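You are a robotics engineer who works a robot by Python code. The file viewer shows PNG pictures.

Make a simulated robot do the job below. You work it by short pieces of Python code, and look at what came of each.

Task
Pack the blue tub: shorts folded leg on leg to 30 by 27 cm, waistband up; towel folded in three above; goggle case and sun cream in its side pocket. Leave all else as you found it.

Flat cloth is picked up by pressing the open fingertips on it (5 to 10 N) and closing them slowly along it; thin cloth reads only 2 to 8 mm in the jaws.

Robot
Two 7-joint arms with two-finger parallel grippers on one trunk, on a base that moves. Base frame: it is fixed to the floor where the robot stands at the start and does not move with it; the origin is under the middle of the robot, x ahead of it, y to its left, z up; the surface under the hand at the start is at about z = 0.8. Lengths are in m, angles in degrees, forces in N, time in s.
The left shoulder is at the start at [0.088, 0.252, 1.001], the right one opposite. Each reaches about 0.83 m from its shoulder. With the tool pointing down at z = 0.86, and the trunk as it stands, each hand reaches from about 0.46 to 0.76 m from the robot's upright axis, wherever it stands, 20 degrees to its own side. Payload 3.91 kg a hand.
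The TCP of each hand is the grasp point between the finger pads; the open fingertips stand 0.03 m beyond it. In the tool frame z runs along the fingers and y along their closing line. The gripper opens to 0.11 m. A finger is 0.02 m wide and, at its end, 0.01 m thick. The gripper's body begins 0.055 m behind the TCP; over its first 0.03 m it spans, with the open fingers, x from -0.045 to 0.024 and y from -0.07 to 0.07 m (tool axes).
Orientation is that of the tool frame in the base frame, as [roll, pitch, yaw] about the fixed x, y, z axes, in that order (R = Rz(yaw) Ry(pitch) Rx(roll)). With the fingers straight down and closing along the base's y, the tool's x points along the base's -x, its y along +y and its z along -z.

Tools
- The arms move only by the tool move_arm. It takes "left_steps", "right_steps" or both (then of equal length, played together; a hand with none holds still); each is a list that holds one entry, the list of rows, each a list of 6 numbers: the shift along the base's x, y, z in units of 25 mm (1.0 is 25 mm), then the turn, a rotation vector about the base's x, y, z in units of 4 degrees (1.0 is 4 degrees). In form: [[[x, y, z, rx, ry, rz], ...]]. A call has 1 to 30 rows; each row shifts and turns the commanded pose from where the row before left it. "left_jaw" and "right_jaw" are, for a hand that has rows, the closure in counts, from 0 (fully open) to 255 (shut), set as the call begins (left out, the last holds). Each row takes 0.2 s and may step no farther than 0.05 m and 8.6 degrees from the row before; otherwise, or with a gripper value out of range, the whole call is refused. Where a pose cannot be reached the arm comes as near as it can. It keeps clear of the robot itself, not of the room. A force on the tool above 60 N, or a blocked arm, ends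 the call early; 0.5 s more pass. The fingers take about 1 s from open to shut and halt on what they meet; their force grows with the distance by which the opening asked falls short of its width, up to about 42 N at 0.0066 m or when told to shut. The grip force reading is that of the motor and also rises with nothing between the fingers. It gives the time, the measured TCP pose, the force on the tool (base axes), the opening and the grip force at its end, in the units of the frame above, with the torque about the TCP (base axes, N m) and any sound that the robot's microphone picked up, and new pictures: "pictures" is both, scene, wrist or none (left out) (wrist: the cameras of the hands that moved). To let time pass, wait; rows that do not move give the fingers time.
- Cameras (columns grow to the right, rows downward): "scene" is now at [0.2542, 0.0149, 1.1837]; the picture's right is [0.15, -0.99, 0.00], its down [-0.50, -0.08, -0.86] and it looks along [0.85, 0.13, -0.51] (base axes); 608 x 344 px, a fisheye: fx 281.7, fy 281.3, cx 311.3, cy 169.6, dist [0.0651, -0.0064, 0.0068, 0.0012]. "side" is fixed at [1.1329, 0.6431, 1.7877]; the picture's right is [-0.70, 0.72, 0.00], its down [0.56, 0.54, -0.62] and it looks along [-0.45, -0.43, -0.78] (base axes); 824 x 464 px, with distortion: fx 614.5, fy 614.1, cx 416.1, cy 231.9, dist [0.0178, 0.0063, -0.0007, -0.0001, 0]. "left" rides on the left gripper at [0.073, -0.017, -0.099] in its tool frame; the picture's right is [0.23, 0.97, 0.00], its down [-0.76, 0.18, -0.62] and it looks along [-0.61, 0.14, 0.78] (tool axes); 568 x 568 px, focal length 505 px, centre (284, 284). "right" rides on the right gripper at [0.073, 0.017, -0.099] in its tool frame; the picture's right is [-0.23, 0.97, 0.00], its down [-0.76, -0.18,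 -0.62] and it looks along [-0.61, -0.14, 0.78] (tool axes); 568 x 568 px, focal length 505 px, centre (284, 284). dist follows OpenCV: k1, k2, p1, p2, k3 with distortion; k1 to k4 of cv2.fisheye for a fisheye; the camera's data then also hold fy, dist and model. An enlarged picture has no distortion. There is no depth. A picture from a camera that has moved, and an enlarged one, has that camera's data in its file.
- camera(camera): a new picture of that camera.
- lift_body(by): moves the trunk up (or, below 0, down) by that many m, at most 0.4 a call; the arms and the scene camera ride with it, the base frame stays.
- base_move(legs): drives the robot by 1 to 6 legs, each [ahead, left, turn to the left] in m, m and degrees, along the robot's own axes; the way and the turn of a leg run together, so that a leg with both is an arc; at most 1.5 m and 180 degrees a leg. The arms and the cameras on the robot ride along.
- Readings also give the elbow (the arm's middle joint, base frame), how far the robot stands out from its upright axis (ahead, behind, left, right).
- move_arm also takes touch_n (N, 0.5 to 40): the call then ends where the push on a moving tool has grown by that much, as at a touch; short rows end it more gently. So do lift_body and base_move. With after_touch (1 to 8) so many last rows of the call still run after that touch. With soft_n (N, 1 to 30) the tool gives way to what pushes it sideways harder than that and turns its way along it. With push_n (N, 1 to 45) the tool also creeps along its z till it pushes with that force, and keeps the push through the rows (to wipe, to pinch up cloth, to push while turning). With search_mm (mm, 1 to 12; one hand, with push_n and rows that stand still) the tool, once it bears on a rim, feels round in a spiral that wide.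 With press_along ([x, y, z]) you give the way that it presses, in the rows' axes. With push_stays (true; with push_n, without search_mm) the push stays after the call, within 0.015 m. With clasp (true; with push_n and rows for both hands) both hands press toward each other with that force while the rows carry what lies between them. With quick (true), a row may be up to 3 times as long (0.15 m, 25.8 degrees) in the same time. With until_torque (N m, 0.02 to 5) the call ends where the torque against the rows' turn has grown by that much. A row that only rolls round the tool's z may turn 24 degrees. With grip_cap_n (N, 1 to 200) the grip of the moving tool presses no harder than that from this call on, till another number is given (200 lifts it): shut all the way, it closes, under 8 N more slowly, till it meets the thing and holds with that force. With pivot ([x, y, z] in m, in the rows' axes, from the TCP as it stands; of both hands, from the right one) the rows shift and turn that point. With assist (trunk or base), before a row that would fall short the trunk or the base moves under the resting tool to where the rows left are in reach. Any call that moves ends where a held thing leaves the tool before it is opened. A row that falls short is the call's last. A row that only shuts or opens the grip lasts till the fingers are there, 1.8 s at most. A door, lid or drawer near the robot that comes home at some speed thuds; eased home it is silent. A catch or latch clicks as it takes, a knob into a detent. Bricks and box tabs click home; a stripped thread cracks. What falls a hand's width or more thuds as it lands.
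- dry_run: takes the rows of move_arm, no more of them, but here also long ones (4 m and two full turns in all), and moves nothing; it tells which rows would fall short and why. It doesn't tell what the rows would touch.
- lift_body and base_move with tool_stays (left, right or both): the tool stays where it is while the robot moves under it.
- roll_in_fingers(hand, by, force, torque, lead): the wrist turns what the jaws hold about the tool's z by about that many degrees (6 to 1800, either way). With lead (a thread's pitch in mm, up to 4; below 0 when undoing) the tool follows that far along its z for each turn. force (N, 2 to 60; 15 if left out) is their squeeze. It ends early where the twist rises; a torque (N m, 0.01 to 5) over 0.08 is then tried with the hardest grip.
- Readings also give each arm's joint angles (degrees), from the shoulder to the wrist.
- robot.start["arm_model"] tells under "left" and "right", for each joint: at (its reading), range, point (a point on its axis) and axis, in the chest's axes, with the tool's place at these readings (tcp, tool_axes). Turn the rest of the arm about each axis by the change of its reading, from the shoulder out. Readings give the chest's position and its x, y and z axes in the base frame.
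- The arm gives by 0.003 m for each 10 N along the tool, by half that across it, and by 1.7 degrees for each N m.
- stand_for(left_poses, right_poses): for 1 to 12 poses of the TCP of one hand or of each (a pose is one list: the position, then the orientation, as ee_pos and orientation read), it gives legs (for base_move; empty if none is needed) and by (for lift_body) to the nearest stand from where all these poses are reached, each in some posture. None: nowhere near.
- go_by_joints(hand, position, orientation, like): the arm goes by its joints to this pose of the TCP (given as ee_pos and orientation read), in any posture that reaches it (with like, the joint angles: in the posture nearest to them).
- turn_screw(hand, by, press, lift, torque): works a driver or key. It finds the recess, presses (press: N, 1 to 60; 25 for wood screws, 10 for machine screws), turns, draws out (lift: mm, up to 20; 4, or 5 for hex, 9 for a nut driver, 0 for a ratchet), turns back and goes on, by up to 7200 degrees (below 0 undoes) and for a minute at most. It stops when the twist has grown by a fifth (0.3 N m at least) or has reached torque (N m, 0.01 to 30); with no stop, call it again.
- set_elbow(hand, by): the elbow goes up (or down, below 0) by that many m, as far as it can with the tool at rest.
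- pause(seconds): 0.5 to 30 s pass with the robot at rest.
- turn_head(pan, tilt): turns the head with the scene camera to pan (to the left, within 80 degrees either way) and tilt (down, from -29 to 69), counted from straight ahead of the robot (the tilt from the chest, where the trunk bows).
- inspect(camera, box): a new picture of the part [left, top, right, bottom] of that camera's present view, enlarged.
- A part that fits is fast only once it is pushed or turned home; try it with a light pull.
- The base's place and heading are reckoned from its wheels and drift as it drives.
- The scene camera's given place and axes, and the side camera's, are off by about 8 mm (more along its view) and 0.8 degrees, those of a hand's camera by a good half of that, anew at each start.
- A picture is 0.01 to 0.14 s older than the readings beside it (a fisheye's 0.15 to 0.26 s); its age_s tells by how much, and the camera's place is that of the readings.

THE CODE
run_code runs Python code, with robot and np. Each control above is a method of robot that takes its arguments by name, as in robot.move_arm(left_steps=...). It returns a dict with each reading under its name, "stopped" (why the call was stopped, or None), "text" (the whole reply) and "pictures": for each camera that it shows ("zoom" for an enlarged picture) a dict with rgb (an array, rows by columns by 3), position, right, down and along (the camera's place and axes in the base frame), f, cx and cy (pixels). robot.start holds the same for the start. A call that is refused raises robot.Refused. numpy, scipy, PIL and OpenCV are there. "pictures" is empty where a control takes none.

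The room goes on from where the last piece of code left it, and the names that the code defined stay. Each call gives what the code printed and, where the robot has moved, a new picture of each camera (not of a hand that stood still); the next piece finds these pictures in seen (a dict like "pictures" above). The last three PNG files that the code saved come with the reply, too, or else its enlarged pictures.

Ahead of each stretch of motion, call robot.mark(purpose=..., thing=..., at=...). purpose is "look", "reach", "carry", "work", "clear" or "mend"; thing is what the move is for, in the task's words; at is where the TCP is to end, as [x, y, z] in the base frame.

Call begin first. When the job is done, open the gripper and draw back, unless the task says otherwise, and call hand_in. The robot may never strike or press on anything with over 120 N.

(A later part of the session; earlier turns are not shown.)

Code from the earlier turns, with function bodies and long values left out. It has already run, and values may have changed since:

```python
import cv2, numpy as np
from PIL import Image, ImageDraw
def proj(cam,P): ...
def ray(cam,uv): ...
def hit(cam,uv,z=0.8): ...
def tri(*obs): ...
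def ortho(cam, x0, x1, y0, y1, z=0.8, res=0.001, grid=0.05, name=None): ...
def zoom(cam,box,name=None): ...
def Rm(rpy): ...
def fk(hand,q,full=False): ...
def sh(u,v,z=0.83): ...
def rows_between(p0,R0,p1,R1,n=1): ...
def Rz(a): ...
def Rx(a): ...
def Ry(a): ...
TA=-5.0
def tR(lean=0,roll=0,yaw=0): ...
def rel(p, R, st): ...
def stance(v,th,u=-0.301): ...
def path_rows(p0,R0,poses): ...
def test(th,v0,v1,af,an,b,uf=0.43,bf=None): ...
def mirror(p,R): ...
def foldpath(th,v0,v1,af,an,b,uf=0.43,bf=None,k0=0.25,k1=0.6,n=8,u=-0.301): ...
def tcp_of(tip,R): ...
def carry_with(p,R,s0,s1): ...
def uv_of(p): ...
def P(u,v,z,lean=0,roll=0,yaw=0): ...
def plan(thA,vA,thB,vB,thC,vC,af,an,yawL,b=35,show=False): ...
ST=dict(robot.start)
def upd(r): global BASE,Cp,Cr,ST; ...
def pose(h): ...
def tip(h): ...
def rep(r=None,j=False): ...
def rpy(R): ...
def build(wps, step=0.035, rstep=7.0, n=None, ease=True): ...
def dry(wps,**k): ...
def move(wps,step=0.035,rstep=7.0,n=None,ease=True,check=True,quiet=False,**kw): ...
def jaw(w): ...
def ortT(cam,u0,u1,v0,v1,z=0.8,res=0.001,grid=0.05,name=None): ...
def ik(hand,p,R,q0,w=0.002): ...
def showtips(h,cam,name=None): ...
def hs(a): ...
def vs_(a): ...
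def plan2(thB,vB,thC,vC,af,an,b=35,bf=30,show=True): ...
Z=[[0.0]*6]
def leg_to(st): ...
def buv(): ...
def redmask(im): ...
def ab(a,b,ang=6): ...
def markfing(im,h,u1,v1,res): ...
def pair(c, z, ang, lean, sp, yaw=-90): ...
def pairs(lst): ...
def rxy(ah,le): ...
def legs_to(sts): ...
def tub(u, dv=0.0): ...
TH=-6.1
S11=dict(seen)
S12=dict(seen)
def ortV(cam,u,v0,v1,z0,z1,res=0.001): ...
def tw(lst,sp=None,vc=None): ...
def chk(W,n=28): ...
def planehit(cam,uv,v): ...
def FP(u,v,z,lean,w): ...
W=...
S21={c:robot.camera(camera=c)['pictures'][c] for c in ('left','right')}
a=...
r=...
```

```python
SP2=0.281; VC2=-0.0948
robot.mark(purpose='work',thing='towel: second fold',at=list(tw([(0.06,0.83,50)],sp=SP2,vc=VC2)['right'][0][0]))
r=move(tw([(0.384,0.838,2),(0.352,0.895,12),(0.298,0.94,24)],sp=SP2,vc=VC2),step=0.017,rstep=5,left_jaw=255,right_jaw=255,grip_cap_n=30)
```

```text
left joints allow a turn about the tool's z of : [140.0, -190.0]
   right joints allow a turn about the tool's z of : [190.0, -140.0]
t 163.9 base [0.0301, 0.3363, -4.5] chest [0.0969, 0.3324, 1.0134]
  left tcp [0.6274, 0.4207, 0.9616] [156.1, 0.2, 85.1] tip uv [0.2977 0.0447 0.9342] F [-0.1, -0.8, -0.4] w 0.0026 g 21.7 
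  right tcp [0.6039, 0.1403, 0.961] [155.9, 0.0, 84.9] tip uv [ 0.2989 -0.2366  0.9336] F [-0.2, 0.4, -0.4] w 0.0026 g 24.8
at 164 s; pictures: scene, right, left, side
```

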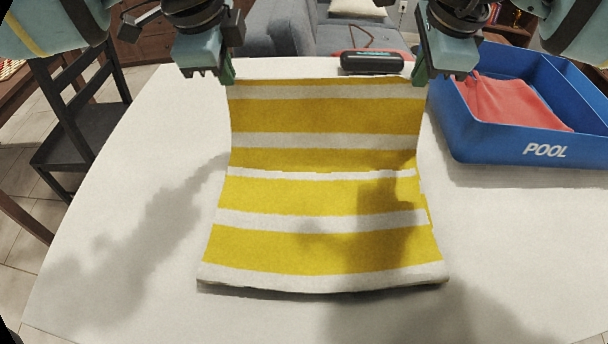

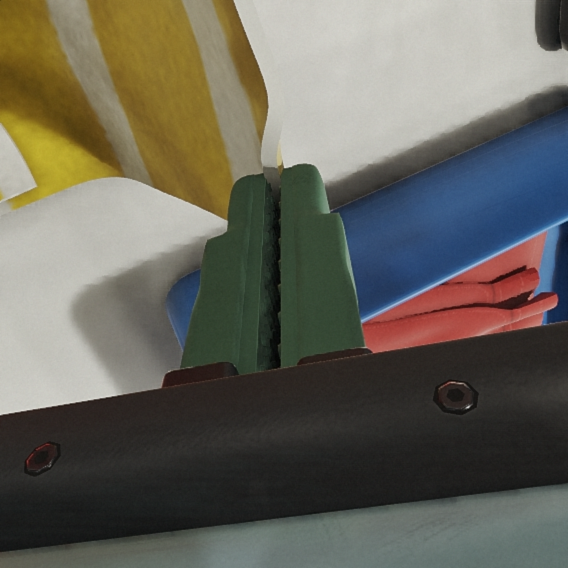

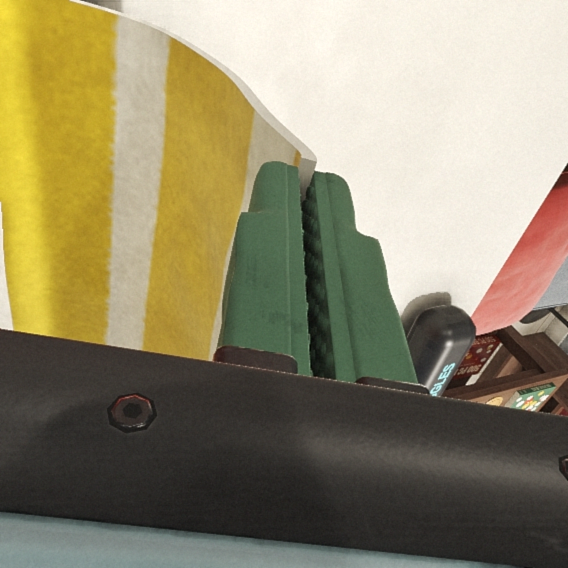

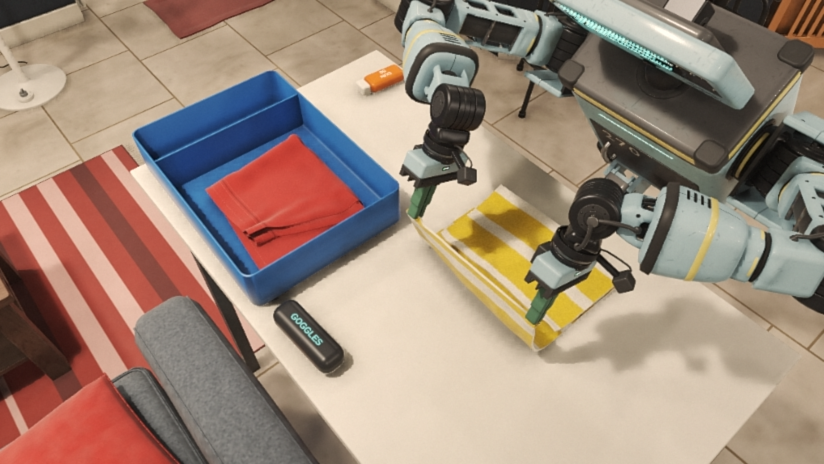

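```python
r=upd(robot.base_move(legs=[[-0.14,0,0]])); rep(r); print(buv())
if not r['stopped']:
    W=tw([(0.108,0.895,40),(0.072,0.85,50)],sp=SP2,vc=VC2)
    print(chk({h:W[h]+tw([(0.055,0.832,52),(0.02,0.85,45)],sp=SP2,vc=VC2)[h] for h in W}))
    r=move(W,step=0.016,rstep=5)
    S22={c:robot.camera(camera=c)['pictures'][c] for c in ('left','right','side','scene')}
    a=[ortT(S22['side'],-0.02,0.28,-0.32,0.12,z=0.81,res=0.0008,grid=0.05),ortT(S22['left'],-0.02,0.28,-0.05,0.12,z=0.81,res=0.0008,grid=0.05),ortT(S22['right'],-0.02,0.28,-0.32,-0.15,z=0.81,res=0.0008,grid=0.05)]
    Image.fromarray(hs(a)).save('o1.png')
```

```text
t 170.9 base [-0.1151, 0.3473, -4.5] chest [-0.0422, 0.343, 1.0132]
  left tcp [0.4883, 0.4316, 0.9612] [156.2, 0.2, 85.1] tip uv [0.1582 0.0434 0.9338] F [0.2, -0.7, -0.3] w 0.0026 g 21.9 
  right tcp [0.4652, 0.1516, 0.9612] [156.0, 0.0, 84.9] tip uv [ 0.1597 -0.2375  0.9338] F [-0.1, 0.1, -0.3] w 0.0026 g 25.1 
(array([-0.448, -0.093]), np.float64(0.5))
left hand would fall short: row 4 (row 4: joint 4 at its end (1 is at the shoulder); short by 0.006 m and 1.0 degrees; the last pose is in reach with the trunk moved by 0.05 m; with assist the robot looks for a place from which the rows are in reach)
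right hand would fall short: row 4 (row 4: joint 4 at its end (1 is at the shoulder); short by 0.025 m and 4.0 degrees; the last pose is in reach with the trunk moved by 0.05 m; with assist the robot looks for a place from which the rows are in reach)
   left joints allow a turn about the tool's z of : [210.0, -210.0]
   right joints allow a turn about the tool's z of : [200.0, -210.0]
t 174.4 base [-0.1154, 0.3473, -4.5] chest [-0.043, 0.343, 1.0142]
  left tcp [0.3912, 0.4421, 0.8693] [129.9, 0.2, 85.0] tip uv [0.0714 0.0454 0.8501] F [-0.5, -0.3, -0.3] w 0.0026 g 21.5 
  right tcp [0.3666, 0.1623, 0.87] [130.1, -0.2, 85.1] tip uv [ 0.0712 -0.2353  0.8507] F [-0.8, 0.1, -0.6] w 0.0026 g 24.9
at 175 s; pictures: scene, right, left, side, o1.png
```

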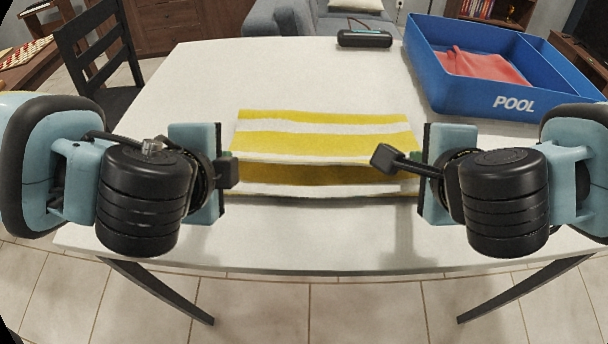

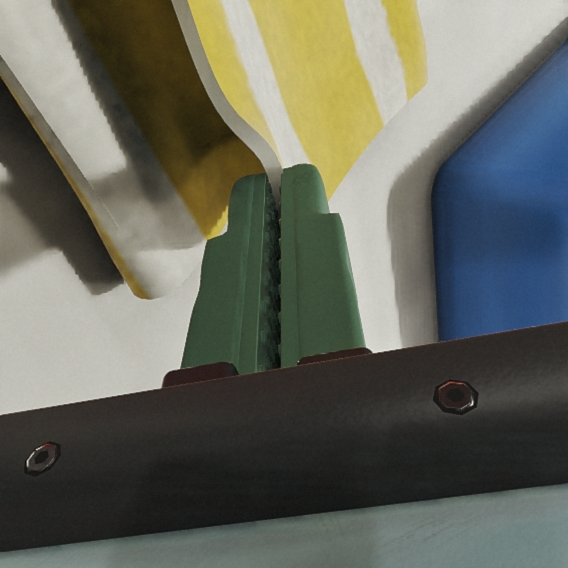

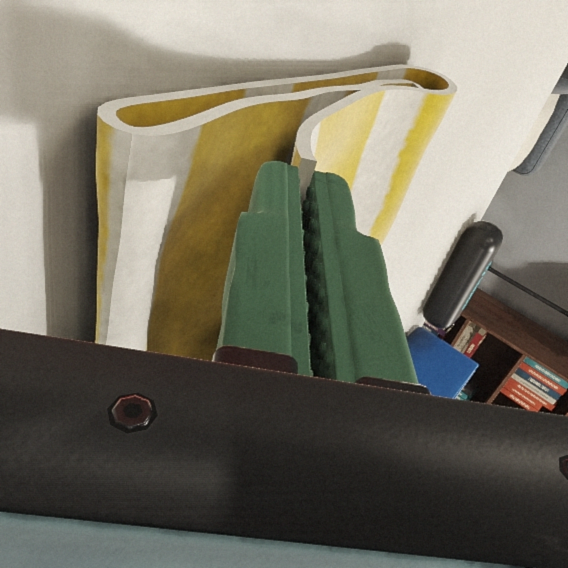

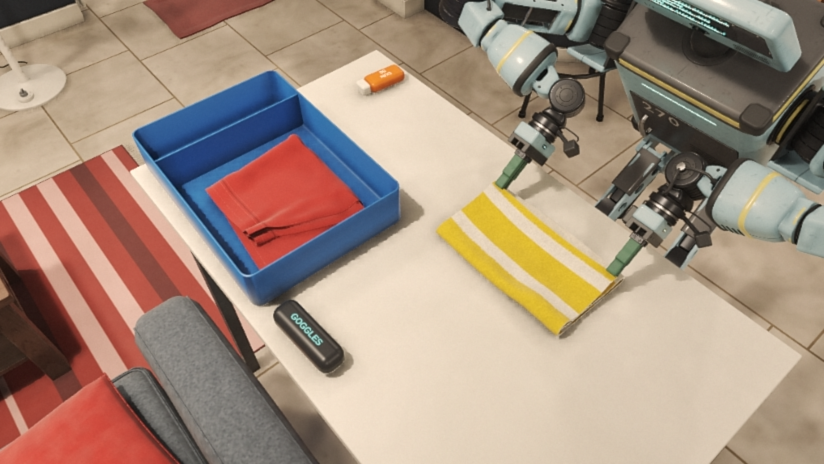

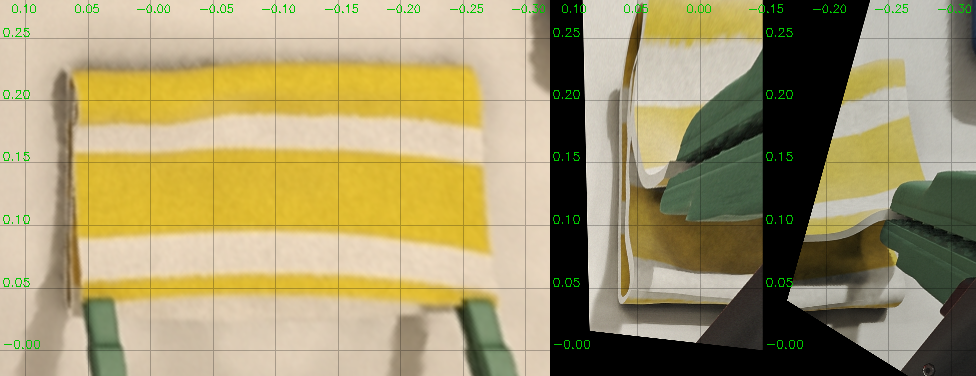

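```python
r=move(tw([(0.058,0.834,50)],sp=SP2,vc=VC2),step=0.008,quiet=True)
if r:
    robot.mark(purpose='clear',thing='towel',at=list(tw([(0.05,0.875,15)],sp=SP2,vc=VC2)['right'][0][0]))
    r=upd(robot.move_arm(left_steps=[Z*1],right_steps=[Z*1],left_jaw=jaw(0.018),right_jaw=jaw(0.018)))
    W=pairs([(sh(0.038,VC2)[:2],0.849,TA,44,SP2),(sh(0.035,VC2)[:2],0.875,TA,25,0.265),(sh(0.06,VC2)[:2],0.87,TA,0,0.235)])
    r=move(W,step=0.018,rstep=7)
    S23={c:robot.camera(camera=c)['pictures'][c] for c in ('left','right','side','scene')}
    a=[ortT(S23['side'],-0.02,0.28,-0.32,0.12,z=0.814,res=0.0008,grid=0.05),ortT(S23['left'],-0.02,0.28,-0.08,0.12,z=0.814,res=0.0008,grid=0.05),ortT(S23['right'],-0.02,0.28,-0.32,-0.15,z=0.814,res=0.0008,grid=0.05)]
    Image.fromarray(hs(a)).save('o1.png')
```

```text
left joints allow a turn about the tool's z of : [150.0, -200.0]
   right joints allow a turn about the tool's z of : [200.0, -150.0]
t 179.2 base [-0.1154, 0.3473, -4.5] chest [-0.0429, 0.3427, 1.0135]
  left tcp [0.401, 0.4187, 0.8994] [-179.7, -0.1, 85.0] tip uv [0.0601 0.0231 0.8694] F [-0.2, -0.4, -0.2] w 0.0185 g 0.1 
  right tcp [0.3802, 0.1839, 0.9] [-179.8, 0.0, 84.8] tip uv [ 0.0599 -0.2127  0.87  ] F [-0.1, 0.0, 0.0] w 0.0185 g 0.0
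at 179 s; pictures: scene, right, left, side, o1.png
```

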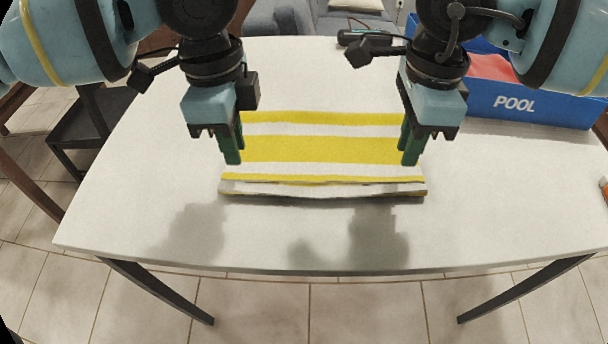

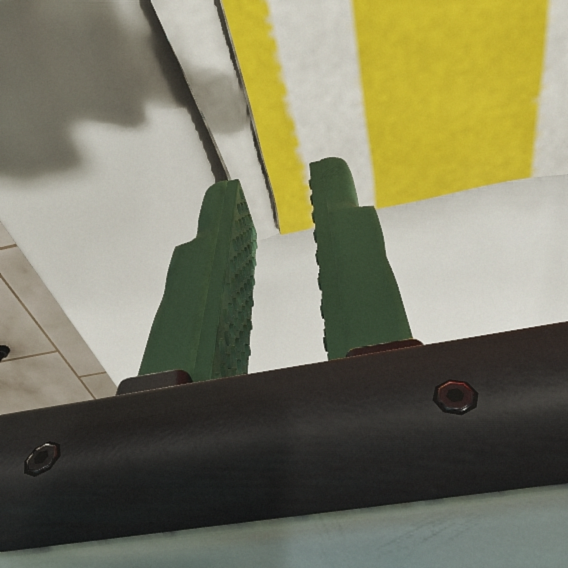

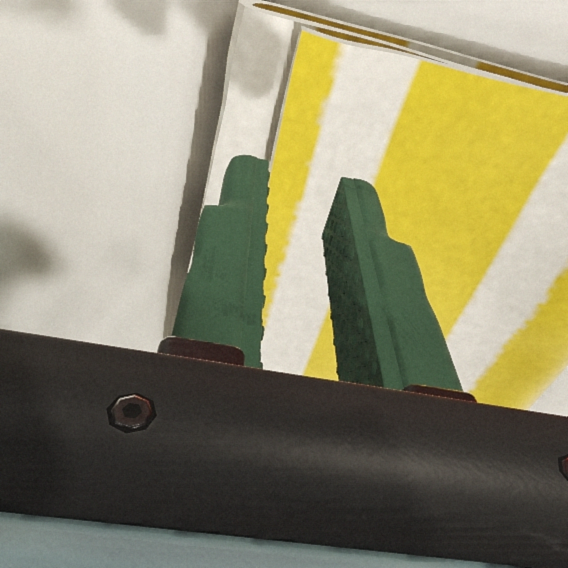

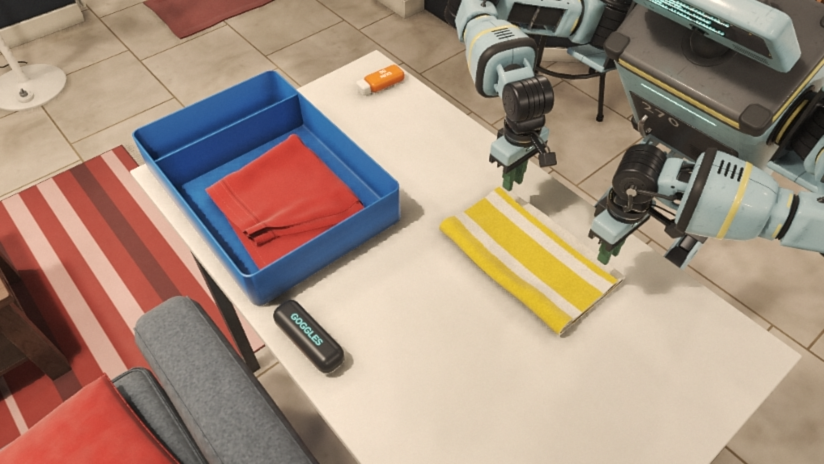

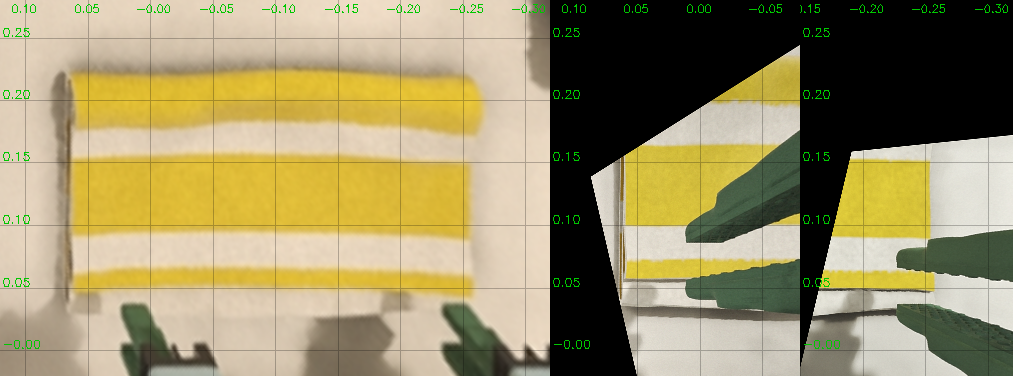

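```python
robot.mark(purpose='reach',thing='folded towel',at=list(P(0.047,-0.21,0.806,7,0,-90)[0]))
r=move({'left':[P(0.05,0.02,0.845,6,0,-90),P(0.0485,0.02,0.819,7,0,-90)],'right':[P(0.048,-0.21,0.845,6,0,-90),P(0.046,-0.21,0.818,7,0,-90)]},step=0.014,left_jaw=jaw(0.042),right_jaw=jaw(0.042),quiet=True)
if r:
    r=upd(robot.move_arm(left_steps=[Z*10],right_steps=[Z*10],push_n=6,press_along=[0,0,-1])); rep(r)
    robot.mark(purpose='work',thing='folded towel: pinch its edge',at=ST['right_ee_pos'])
    r=upd(robot.move_arm(left_steps=[Z*2],right_steps=[Z*2],push_n=6,press_along=[0,0,-1],left_jaw=jaw(0.028),right_jaw=jaw(0.028),grip_cap_n=18)); rep(r)
```

```text
left_mean force : [-0.04, 0.24, 2.66]
   right_mean force : [-0.08, -0.58, 2.28]
   left joints allow a turn about the tool's z of : [160.0, -180.0]
   right joints allow a turn about the tool's z of : [180.0, -160.0]
t 182.9 base [-0.1154, 0.3473, -4.5] chest [-0.0434, 0.3428, 1.0136]
  left tcp [0.3852, 0.4164, 0.8385] [172.6, 0.3, 85.3] tip uv [0.0485 0.0192 0.8088] F [-0.2, 0.5, 5.4] w 0.0416 g 0.2 
  right tcp [0.3628, 0.1887, 0.8361] [172.7, 0.0, 84.9] tip uv [ 0.046  -0.2094  0.8063] F [-0.2, -1.1, 4.7] w 0.0416 g 0.7 
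   left_mean force : [2.18, -0.64, 6.47]
   right_mean force : [0.67, 0.64, 6.27]
   left joints allow a turn about the tool's z of : [160.0, -180.0]
   right joints allow a turn about the tool's z of : [180.0, -160.0]
t 184.4 base [-0.1154, 0.3474, -4.5] chest [-0.0433, 0.3429, 1.0136]
  left tcp [0.3857, 0.4167, 0.839] [172.2, 0.5, 85.1] tip uv [0.0492 0.0195 0.8093] F [1.7, -1.2, 6.2] w 0.0274 g 1.9 
  right tcp [0.3636, 0.1886, 0.8366] [172.4, -0.2, 85.0] tip uv [ 0.047  -0.2093  0.8069] F [0.8, 0.9, 6.3] w 0.0277 g 1.3
at 184 s; pictures: scene, right, left, side
```

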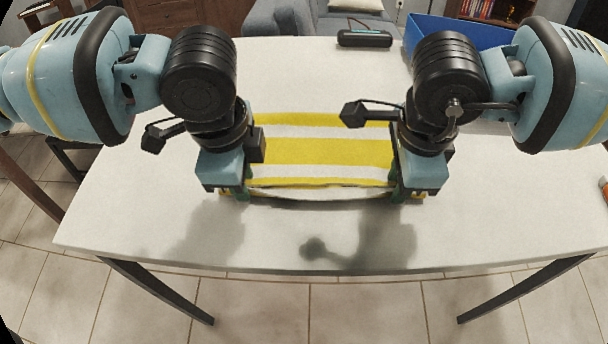

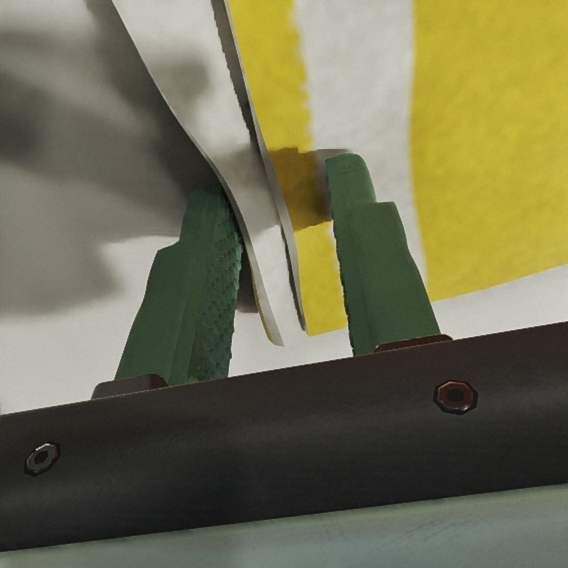

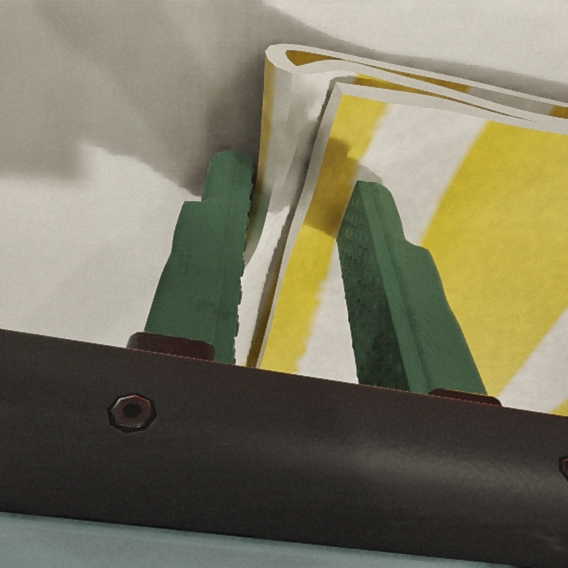

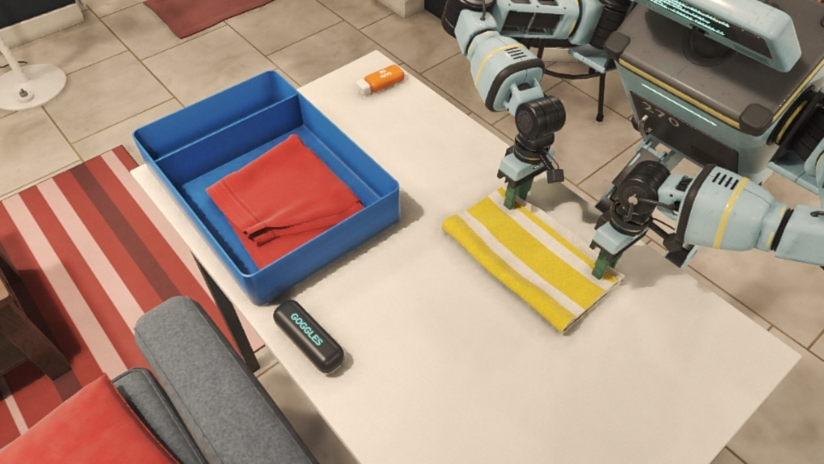

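```python
r=upd(robot.move_arm(left_steps=[Z*3],right_steps=[Z*3],push_n=6,press_along=[0,0,-1],left_jaw=255,right_jaw=255,grip_cap_n=25)); rep(r)
```

```text
left_mean force : [0.88, -1.11, 9.24]
   right_mean force : [-0.84, -0.55, 9.15]
   left joints allow a turn about the tool's z of : [160.0, -180.0]
   right joints allow a turn about the tool's z of : [180.0, -160.0]
t 186.7 base [-0.1154, 0.3473, -4.5] chest [-0.0437, 0.3427, 1.0134]
  left tcp [0.3852, 0.416, 0.8444] [172.3, 0.6, 85.0] tip uv [0.0487 0.0187 0.8147] F [1.8, -1.3, 9.5] w 0.0076 g 26.4 
  right tcp [0.3621, 0.1885, 0.8415] [172.4, -0.2, 85.0] tip uv [ 0.0455 -0.2096  0.8118] F [-0.2, -0.8, 8.7] w 0.0079 g 24.1
at 187 s; pictures: scene, right, left, side
```

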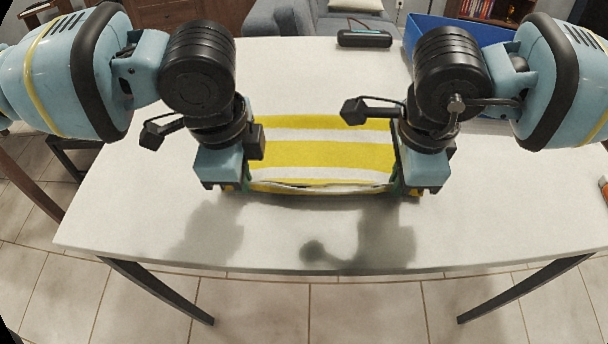

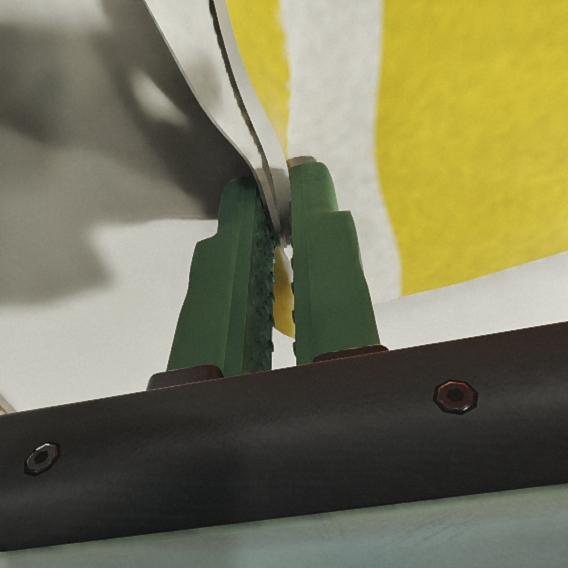

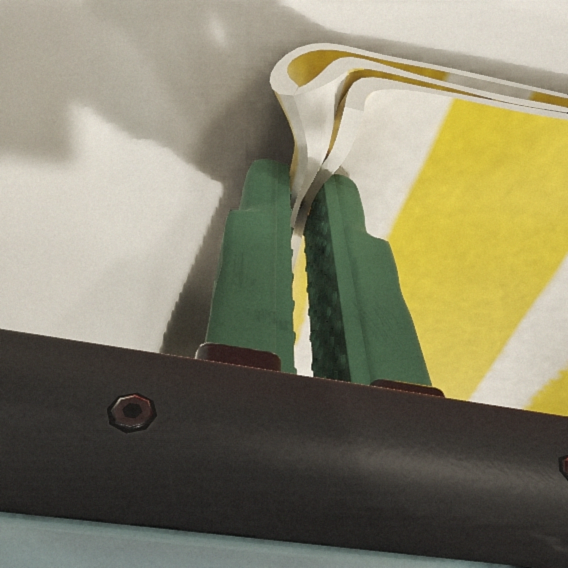

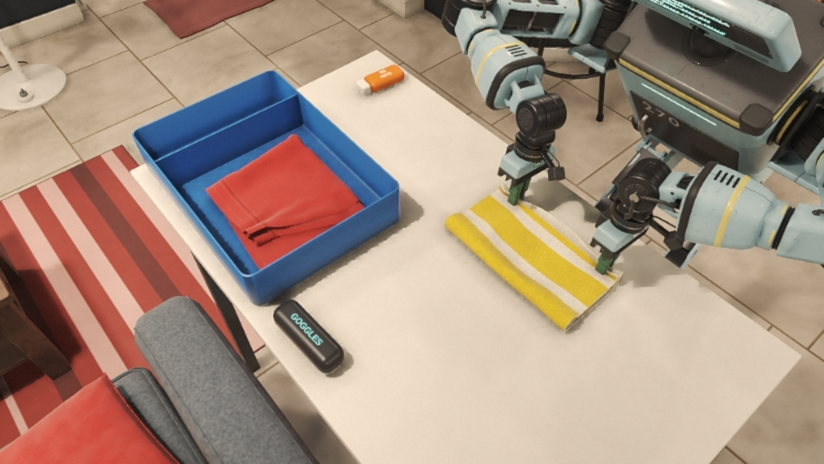

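```python
SP3=float(np.linalg.norm((tip('left')-tip('right'))[:2])); VC3=float(uv_of((tip('left')+tip('right'))/2)[1]); print(SP3,VC3)
W=tw([(0.058,0.865,10),(0.105,0.95,15),(0.16,1.035,26),(0.18,1.115,38)],sp=SP3,vc=VC3)
robot.mark(purpose='carry',thing='folded towel',at=list(pair(tub(0.348,0.015),0.856,TH,21,SP3)[1][0]))
r=move(W,step=0.022,rstep=5)
if r and not r['stopped'] and min(ST['left_width'],ST['right_width'])>0.005:
    r=upd(robot.base_move(legs=legs_to([stance(-0.52,-1,-0.30)]))); rep(r); print(buv())
```

```text
0.22825541152294346 -0.09545804056338157
   left joints allow a turn about the tool's z of : [140.0, -200.0]
   right joints allow a turn about the tool's z of : [200.0, -140.0]
t 190.4 base [-0.1154, 0.3473, -4.5] chest [-0.0427, 0.343, 1.0133]
  left tcp [0.502, 0.4058, 1.1342] [142.4, -0.3, 85.2] tip uv [0.1803 0.0192 1.1104] F [-0.3, -0.7, -0.4] w 0.0066 g 22.2 
  right tcp [0.4826, 0.1786, 1.1355] [142.7, 0.2, 85.1] tip uv [ 0.1806 -0.2091  1.1116] F [-0.7, 0.2, -1.2] w 0.0066 g 23.8 
t 195.2 base [0.0009, -0.0929, -5.6] chest [0.072, -0.1012, 1.0135]
  left tcp [0.6171, -0.0501, 1.1343] [142.4, -0.2, 83.9] tip uv [ 0.3347 -0.4254  1.1105] F [-0.1, -0.7, -0.5] w 0.0066 g 22.4 
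  right tcp [0.5933, -0.2773, 1.1347] [142.7, 0.2, 83.9] tip uv [ 0.3306 -0.654   1.1108] F [-0.6, 0.3, -1.0] w 0.0066 g 23.4 
(array([-0.294, -0.521]), np.float64(-0.6))
at 195 s; pictures: scene, right, left, side
```

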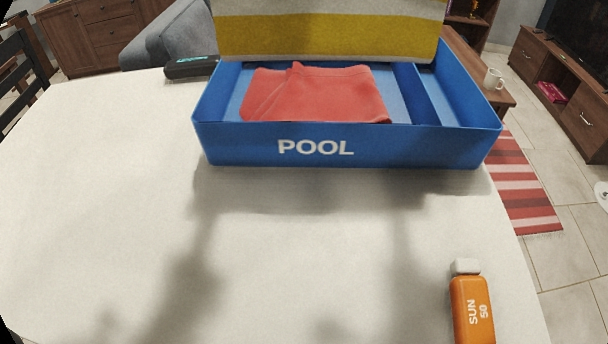

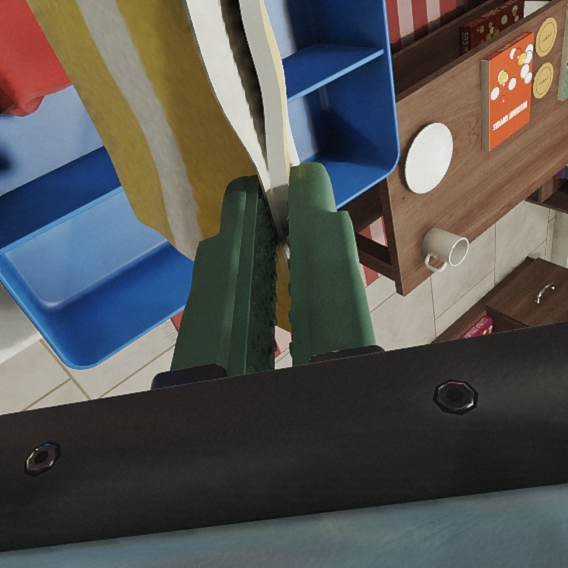

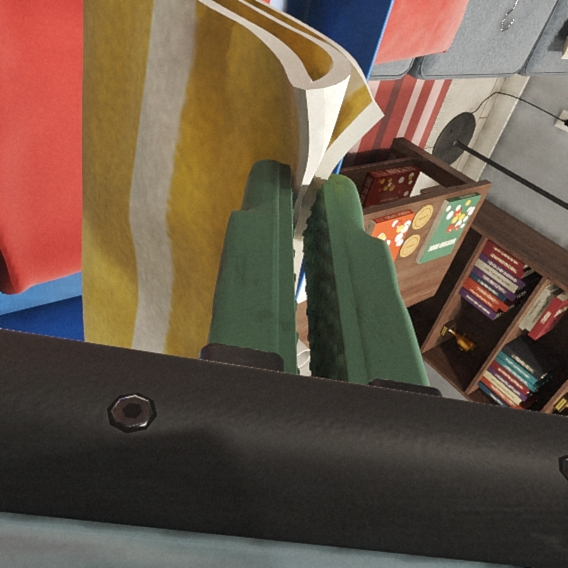

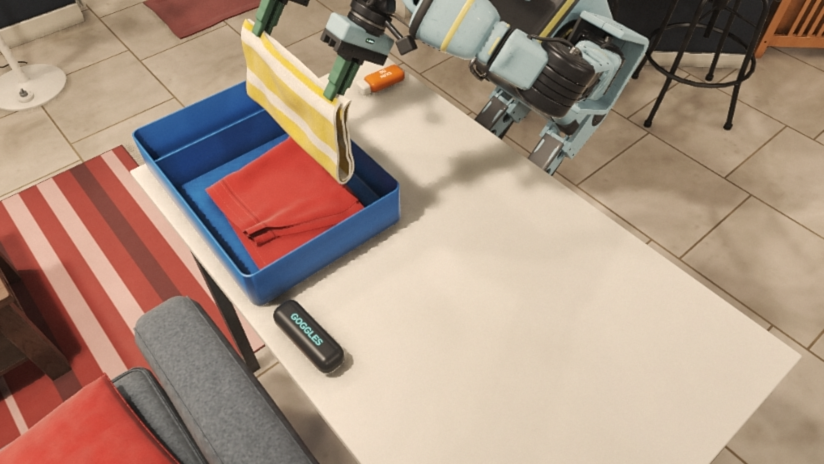

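```python
S24=dict(seen)
zs=zoom('scene',[180,20,520,180],'z1.png')
a=[ortT(zs,0.18,0.64,-0.88,-0.30,z=0.897,res=0.001),ortT(S24['right'],0.18,0.64,-0.88,-0.30,z=0.897,res=0.001)]
b=[ortT(zs,0.18,0.64,-0.88,-0.30,z=0.812,res=0.001),ortT(S24['left'],0.18,0.64,-0.88,-0.30,z=0.812,res=0.001)]
Image.fromarray(vs_([hs(a),hs(b)])).save('o1.png')
p,res=tri((S24['scene'],(221,60)),(S24['side'],(345,183)));print('bottom left',uv_of(p),res)
```

```text
bottom left [ 0.35228592 -0.38144778  0.9424    ] [0.0036 0.0036]
at 195 s; pictures: z1.png, o1.png
```

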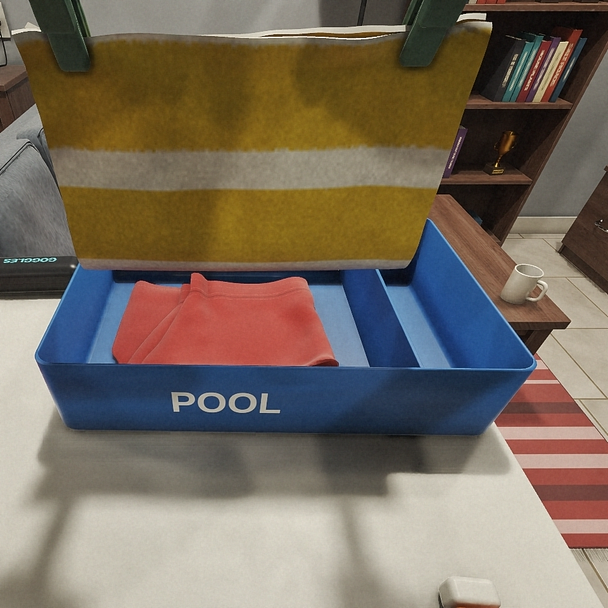

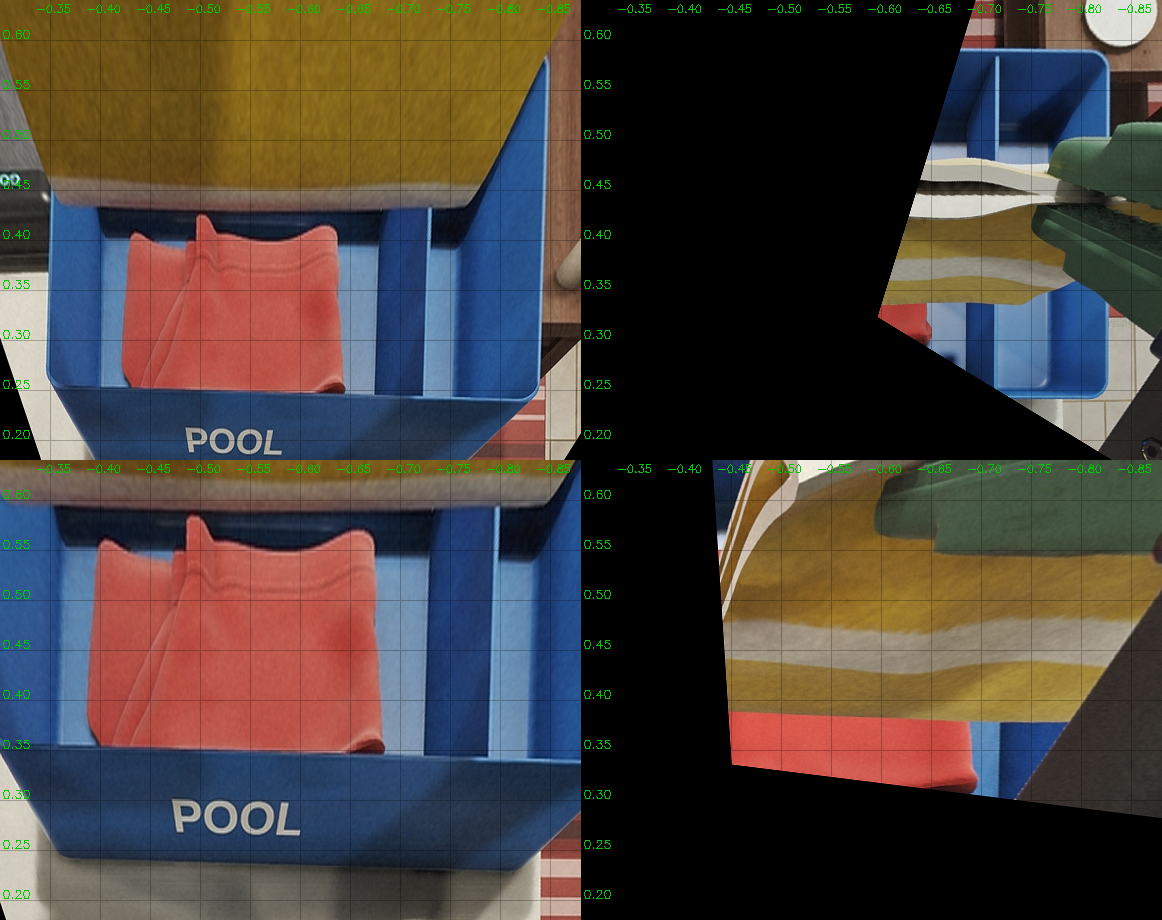

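```python
L_=[(0.43,1.085,44),(0.505,1.035,48),(0.503,1.0,47),(0.478,0.974,44),(0.44,0.942,38),(0.398,0.905,30),(0.366,0.874,24),(0.350,0.857,20)]
W=pairs([(tub(u,0.015),z,TH,le,SP3) for u,z,le in L_])
print(dry(W,step=0.018,rstep=4))
r=move(W,step=0.018,rstep=4)
z=zoom('side',[120,60,420,310],'z1.png')
```

```text
every row is in reach
   left joints allow a turn about the tool's z of : [140.0, -200.0]
   right joints allow a turn about the tool's z of : [200.0, -140.0]
t 200.8 base [0.001, -0.093, -5.6] chest [0.0721, -0.1013, 1.0115]
  left tcp [0.6439, -0.0418, 0.8849] [160.2, 0.0, 83.8] tip uv [ 0.3525 -0.4148  0.8567] F [0.3, -0.4, -0.1] w 0.0066 g 21.9 
  right tcp [0.6193, -0.2685, 0.8856] [160.0, 0.2, 83.9] tip uv [ 0.3478 -0.6428  0.8574] F [-0.1, 0.0, -0.6] w 0.0063 g 24.0
at 201 s; pictures: scene, right, left, side, z1.png
```

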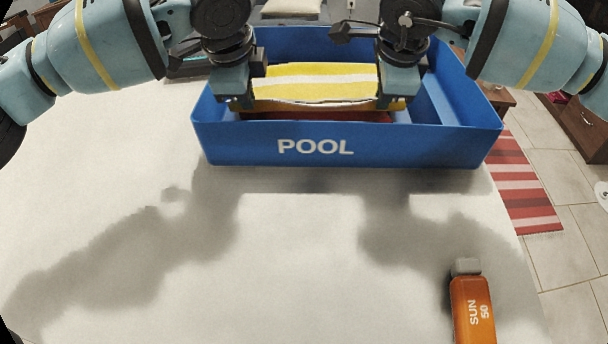

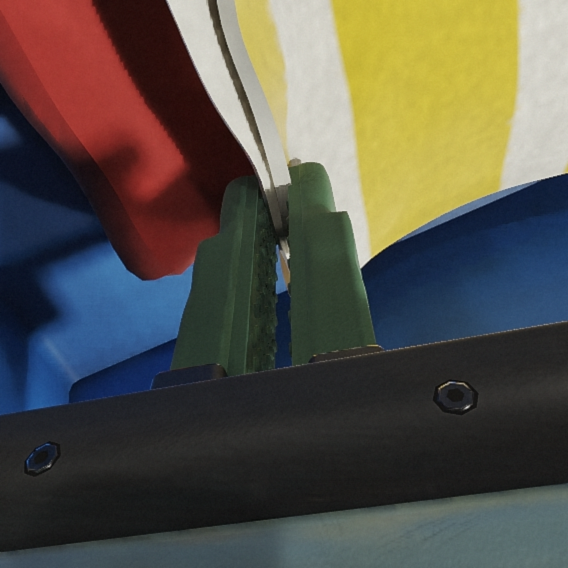

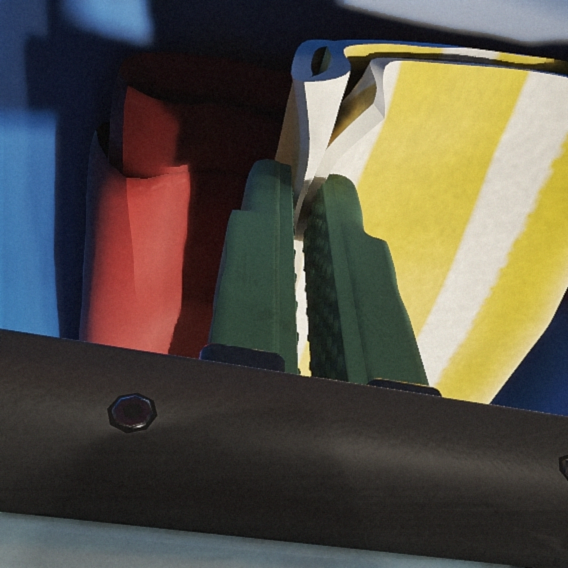

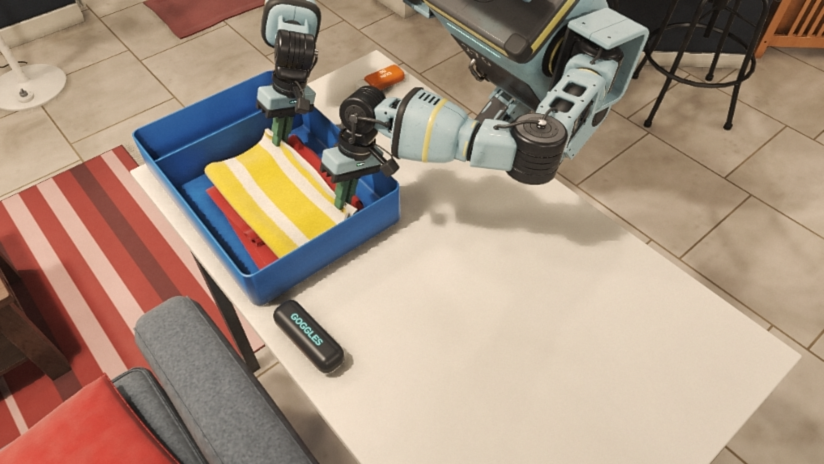

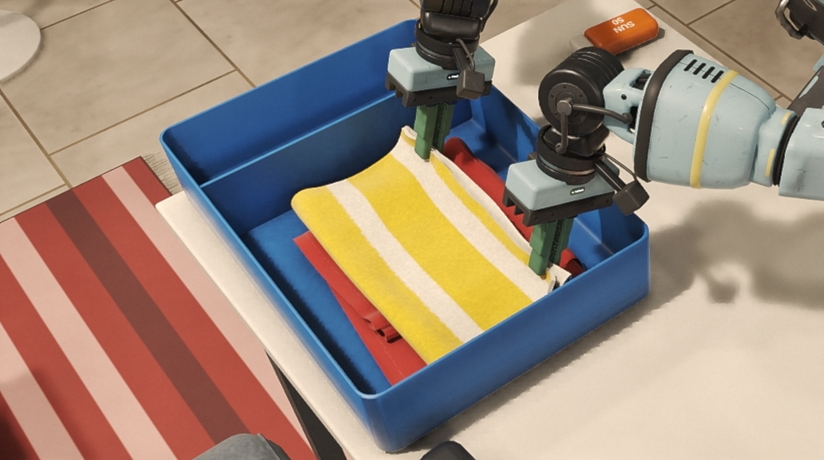

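```python
r=move(pairs([(tub(0.343,0.015),0.843,TH,14,SP3)]),step=0.008,quiet=True)
robot.mark(purpose='clear',thing='folded towel',at=list(pair(tub(0.29,0.015),0.94,TH,0,SP3)[1][0]))
r=upd(robot.move_arm(left_steps=[Z*1],right_steps=[Z*1],left_jaw=jaw(0.036),right_jaw=jaw(0.036)))
r=move(pairs([(tub(0.322,0.015),0.843,TH,6,SP3),(tub(0.303,0.015),0.848,TH,1,SP3),(tub(0.297,0.015),0.885,TH,0,SP3),(tub(0.29,0.015),0.945,TH,0,SP3)]),step=0.016)
z=zoom('side',[120,60,420,310],'z1.png')
```

```text
left joints allow a turn about the tool's z of : [130.0, -210.0]
   right joints allow a turn about the tool's z of : [210.0, -140.0]
t 205.3 base [0.001, -0.093, -5.6] chest [0.0718, -0.1014, 1.0126]
  left tcp [0.5945, -0.0362, 0.975] [-179.7, -0.1, 84.2] tip uv [ 0.2925 -0.4132  0.945 ] F [0.1, -0.4, -0.3] w 0.0353 g 0.1 
  right tcp [0.5693, -0.2634, 0.9744] [-180.0, 0.1, 83.9] tip uv [ 0.2873 -0.6419  0.9444] F [-0.1, -0.4, 0.3] w 0.0353 g 0.1
at 205 s; pictures: scene, right, left, side, z1.png
```

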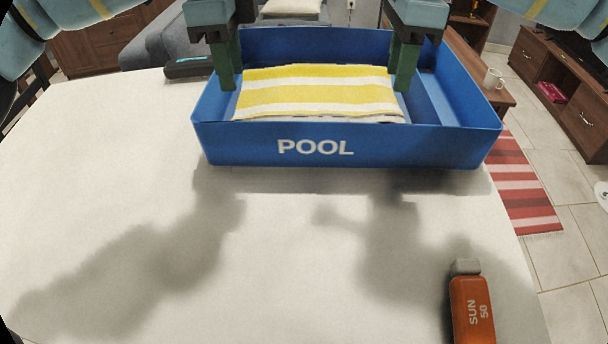

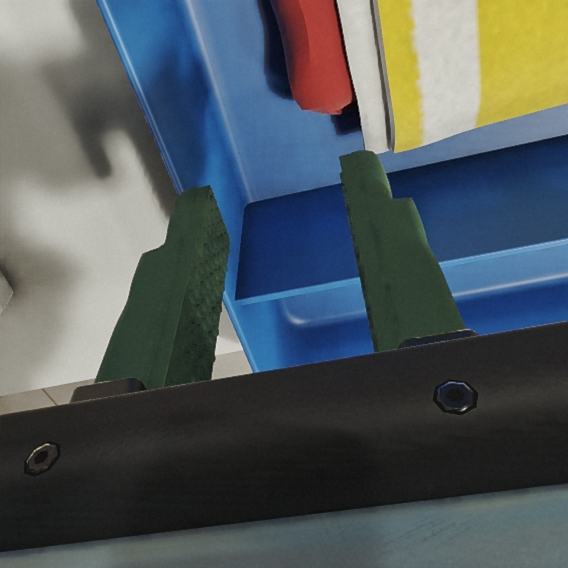

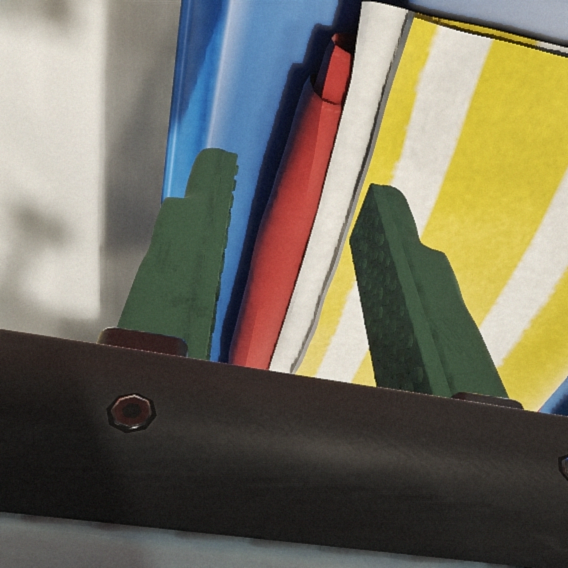

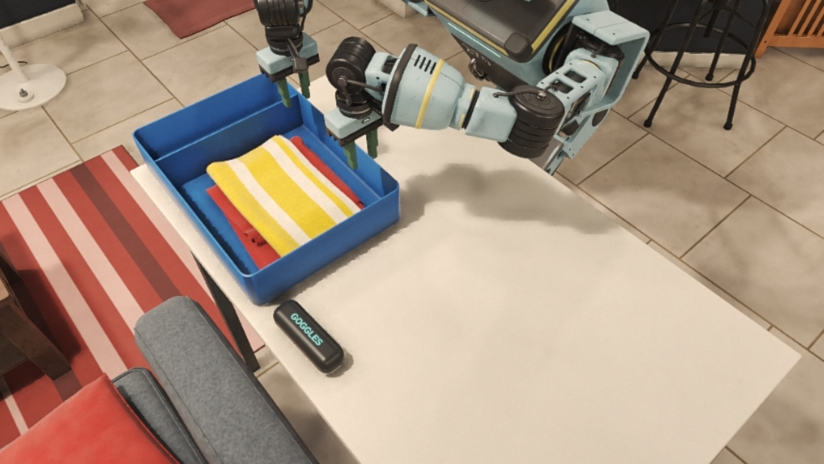

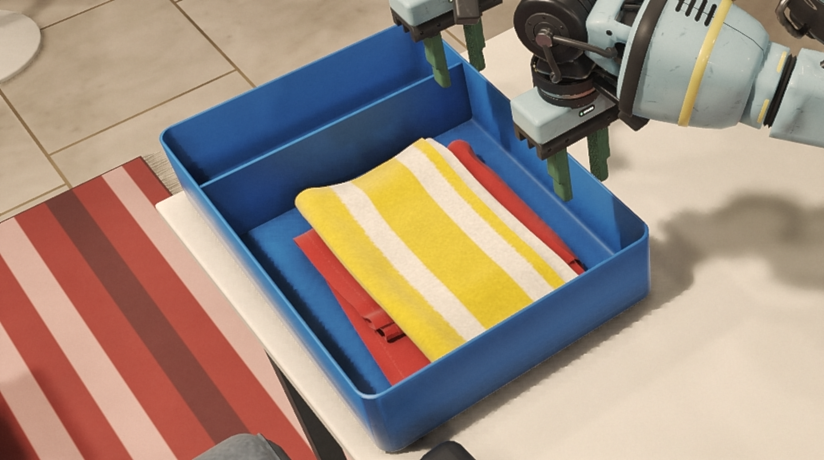

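```python
S25=dict(seen)
print('legs',uv_of(hit(S23['scene'],(461,322),0)).round(3),uv_of(hit(S23['scene'],(212,324),0)).round(3),uv_of(hit(S12['scene'],(357,204),0)).round(3))
zg=zoom('side',[250,280,370,390],'z1.png')
zg2=zoom('scene',[150,40,230,100])
zc=zoom('side',[340,50,420,110])
a=[ortT(zg,0.48,0.64,-0.36,-0.12,z=0.825,res=0.0005,grid=0.02),ortT(S23['scene'],0.48,0.64,-0.36,-0.12,z=0.825,res=0.0005,grid=0.02)]
b=[ortT(zc,-0.09,0.08,-0.80,-0.66,z=0.818,res=0.0005,grid=0.02),ortT(S11['scene'],-0.09,0.08,-0.80,-0.66,z=0.818,res=0.0005,grid=0.02),ortT(S12['right'],-0.09,0.08,-0.80,-0.66,z=0.818,res=0.0005,grid=0.02)]
Image.fromarray(hs(a)).save('o1.png');Image.fromarray(hs(b)).save('o2.png')
```

```text
legs [-0.054 -0.705  0.   ] [-0.046  0.307  0.   ] [-0.069 -0.7    0.   ]
at 205 s; pictures: z1.png, o1.png, o2.png
```

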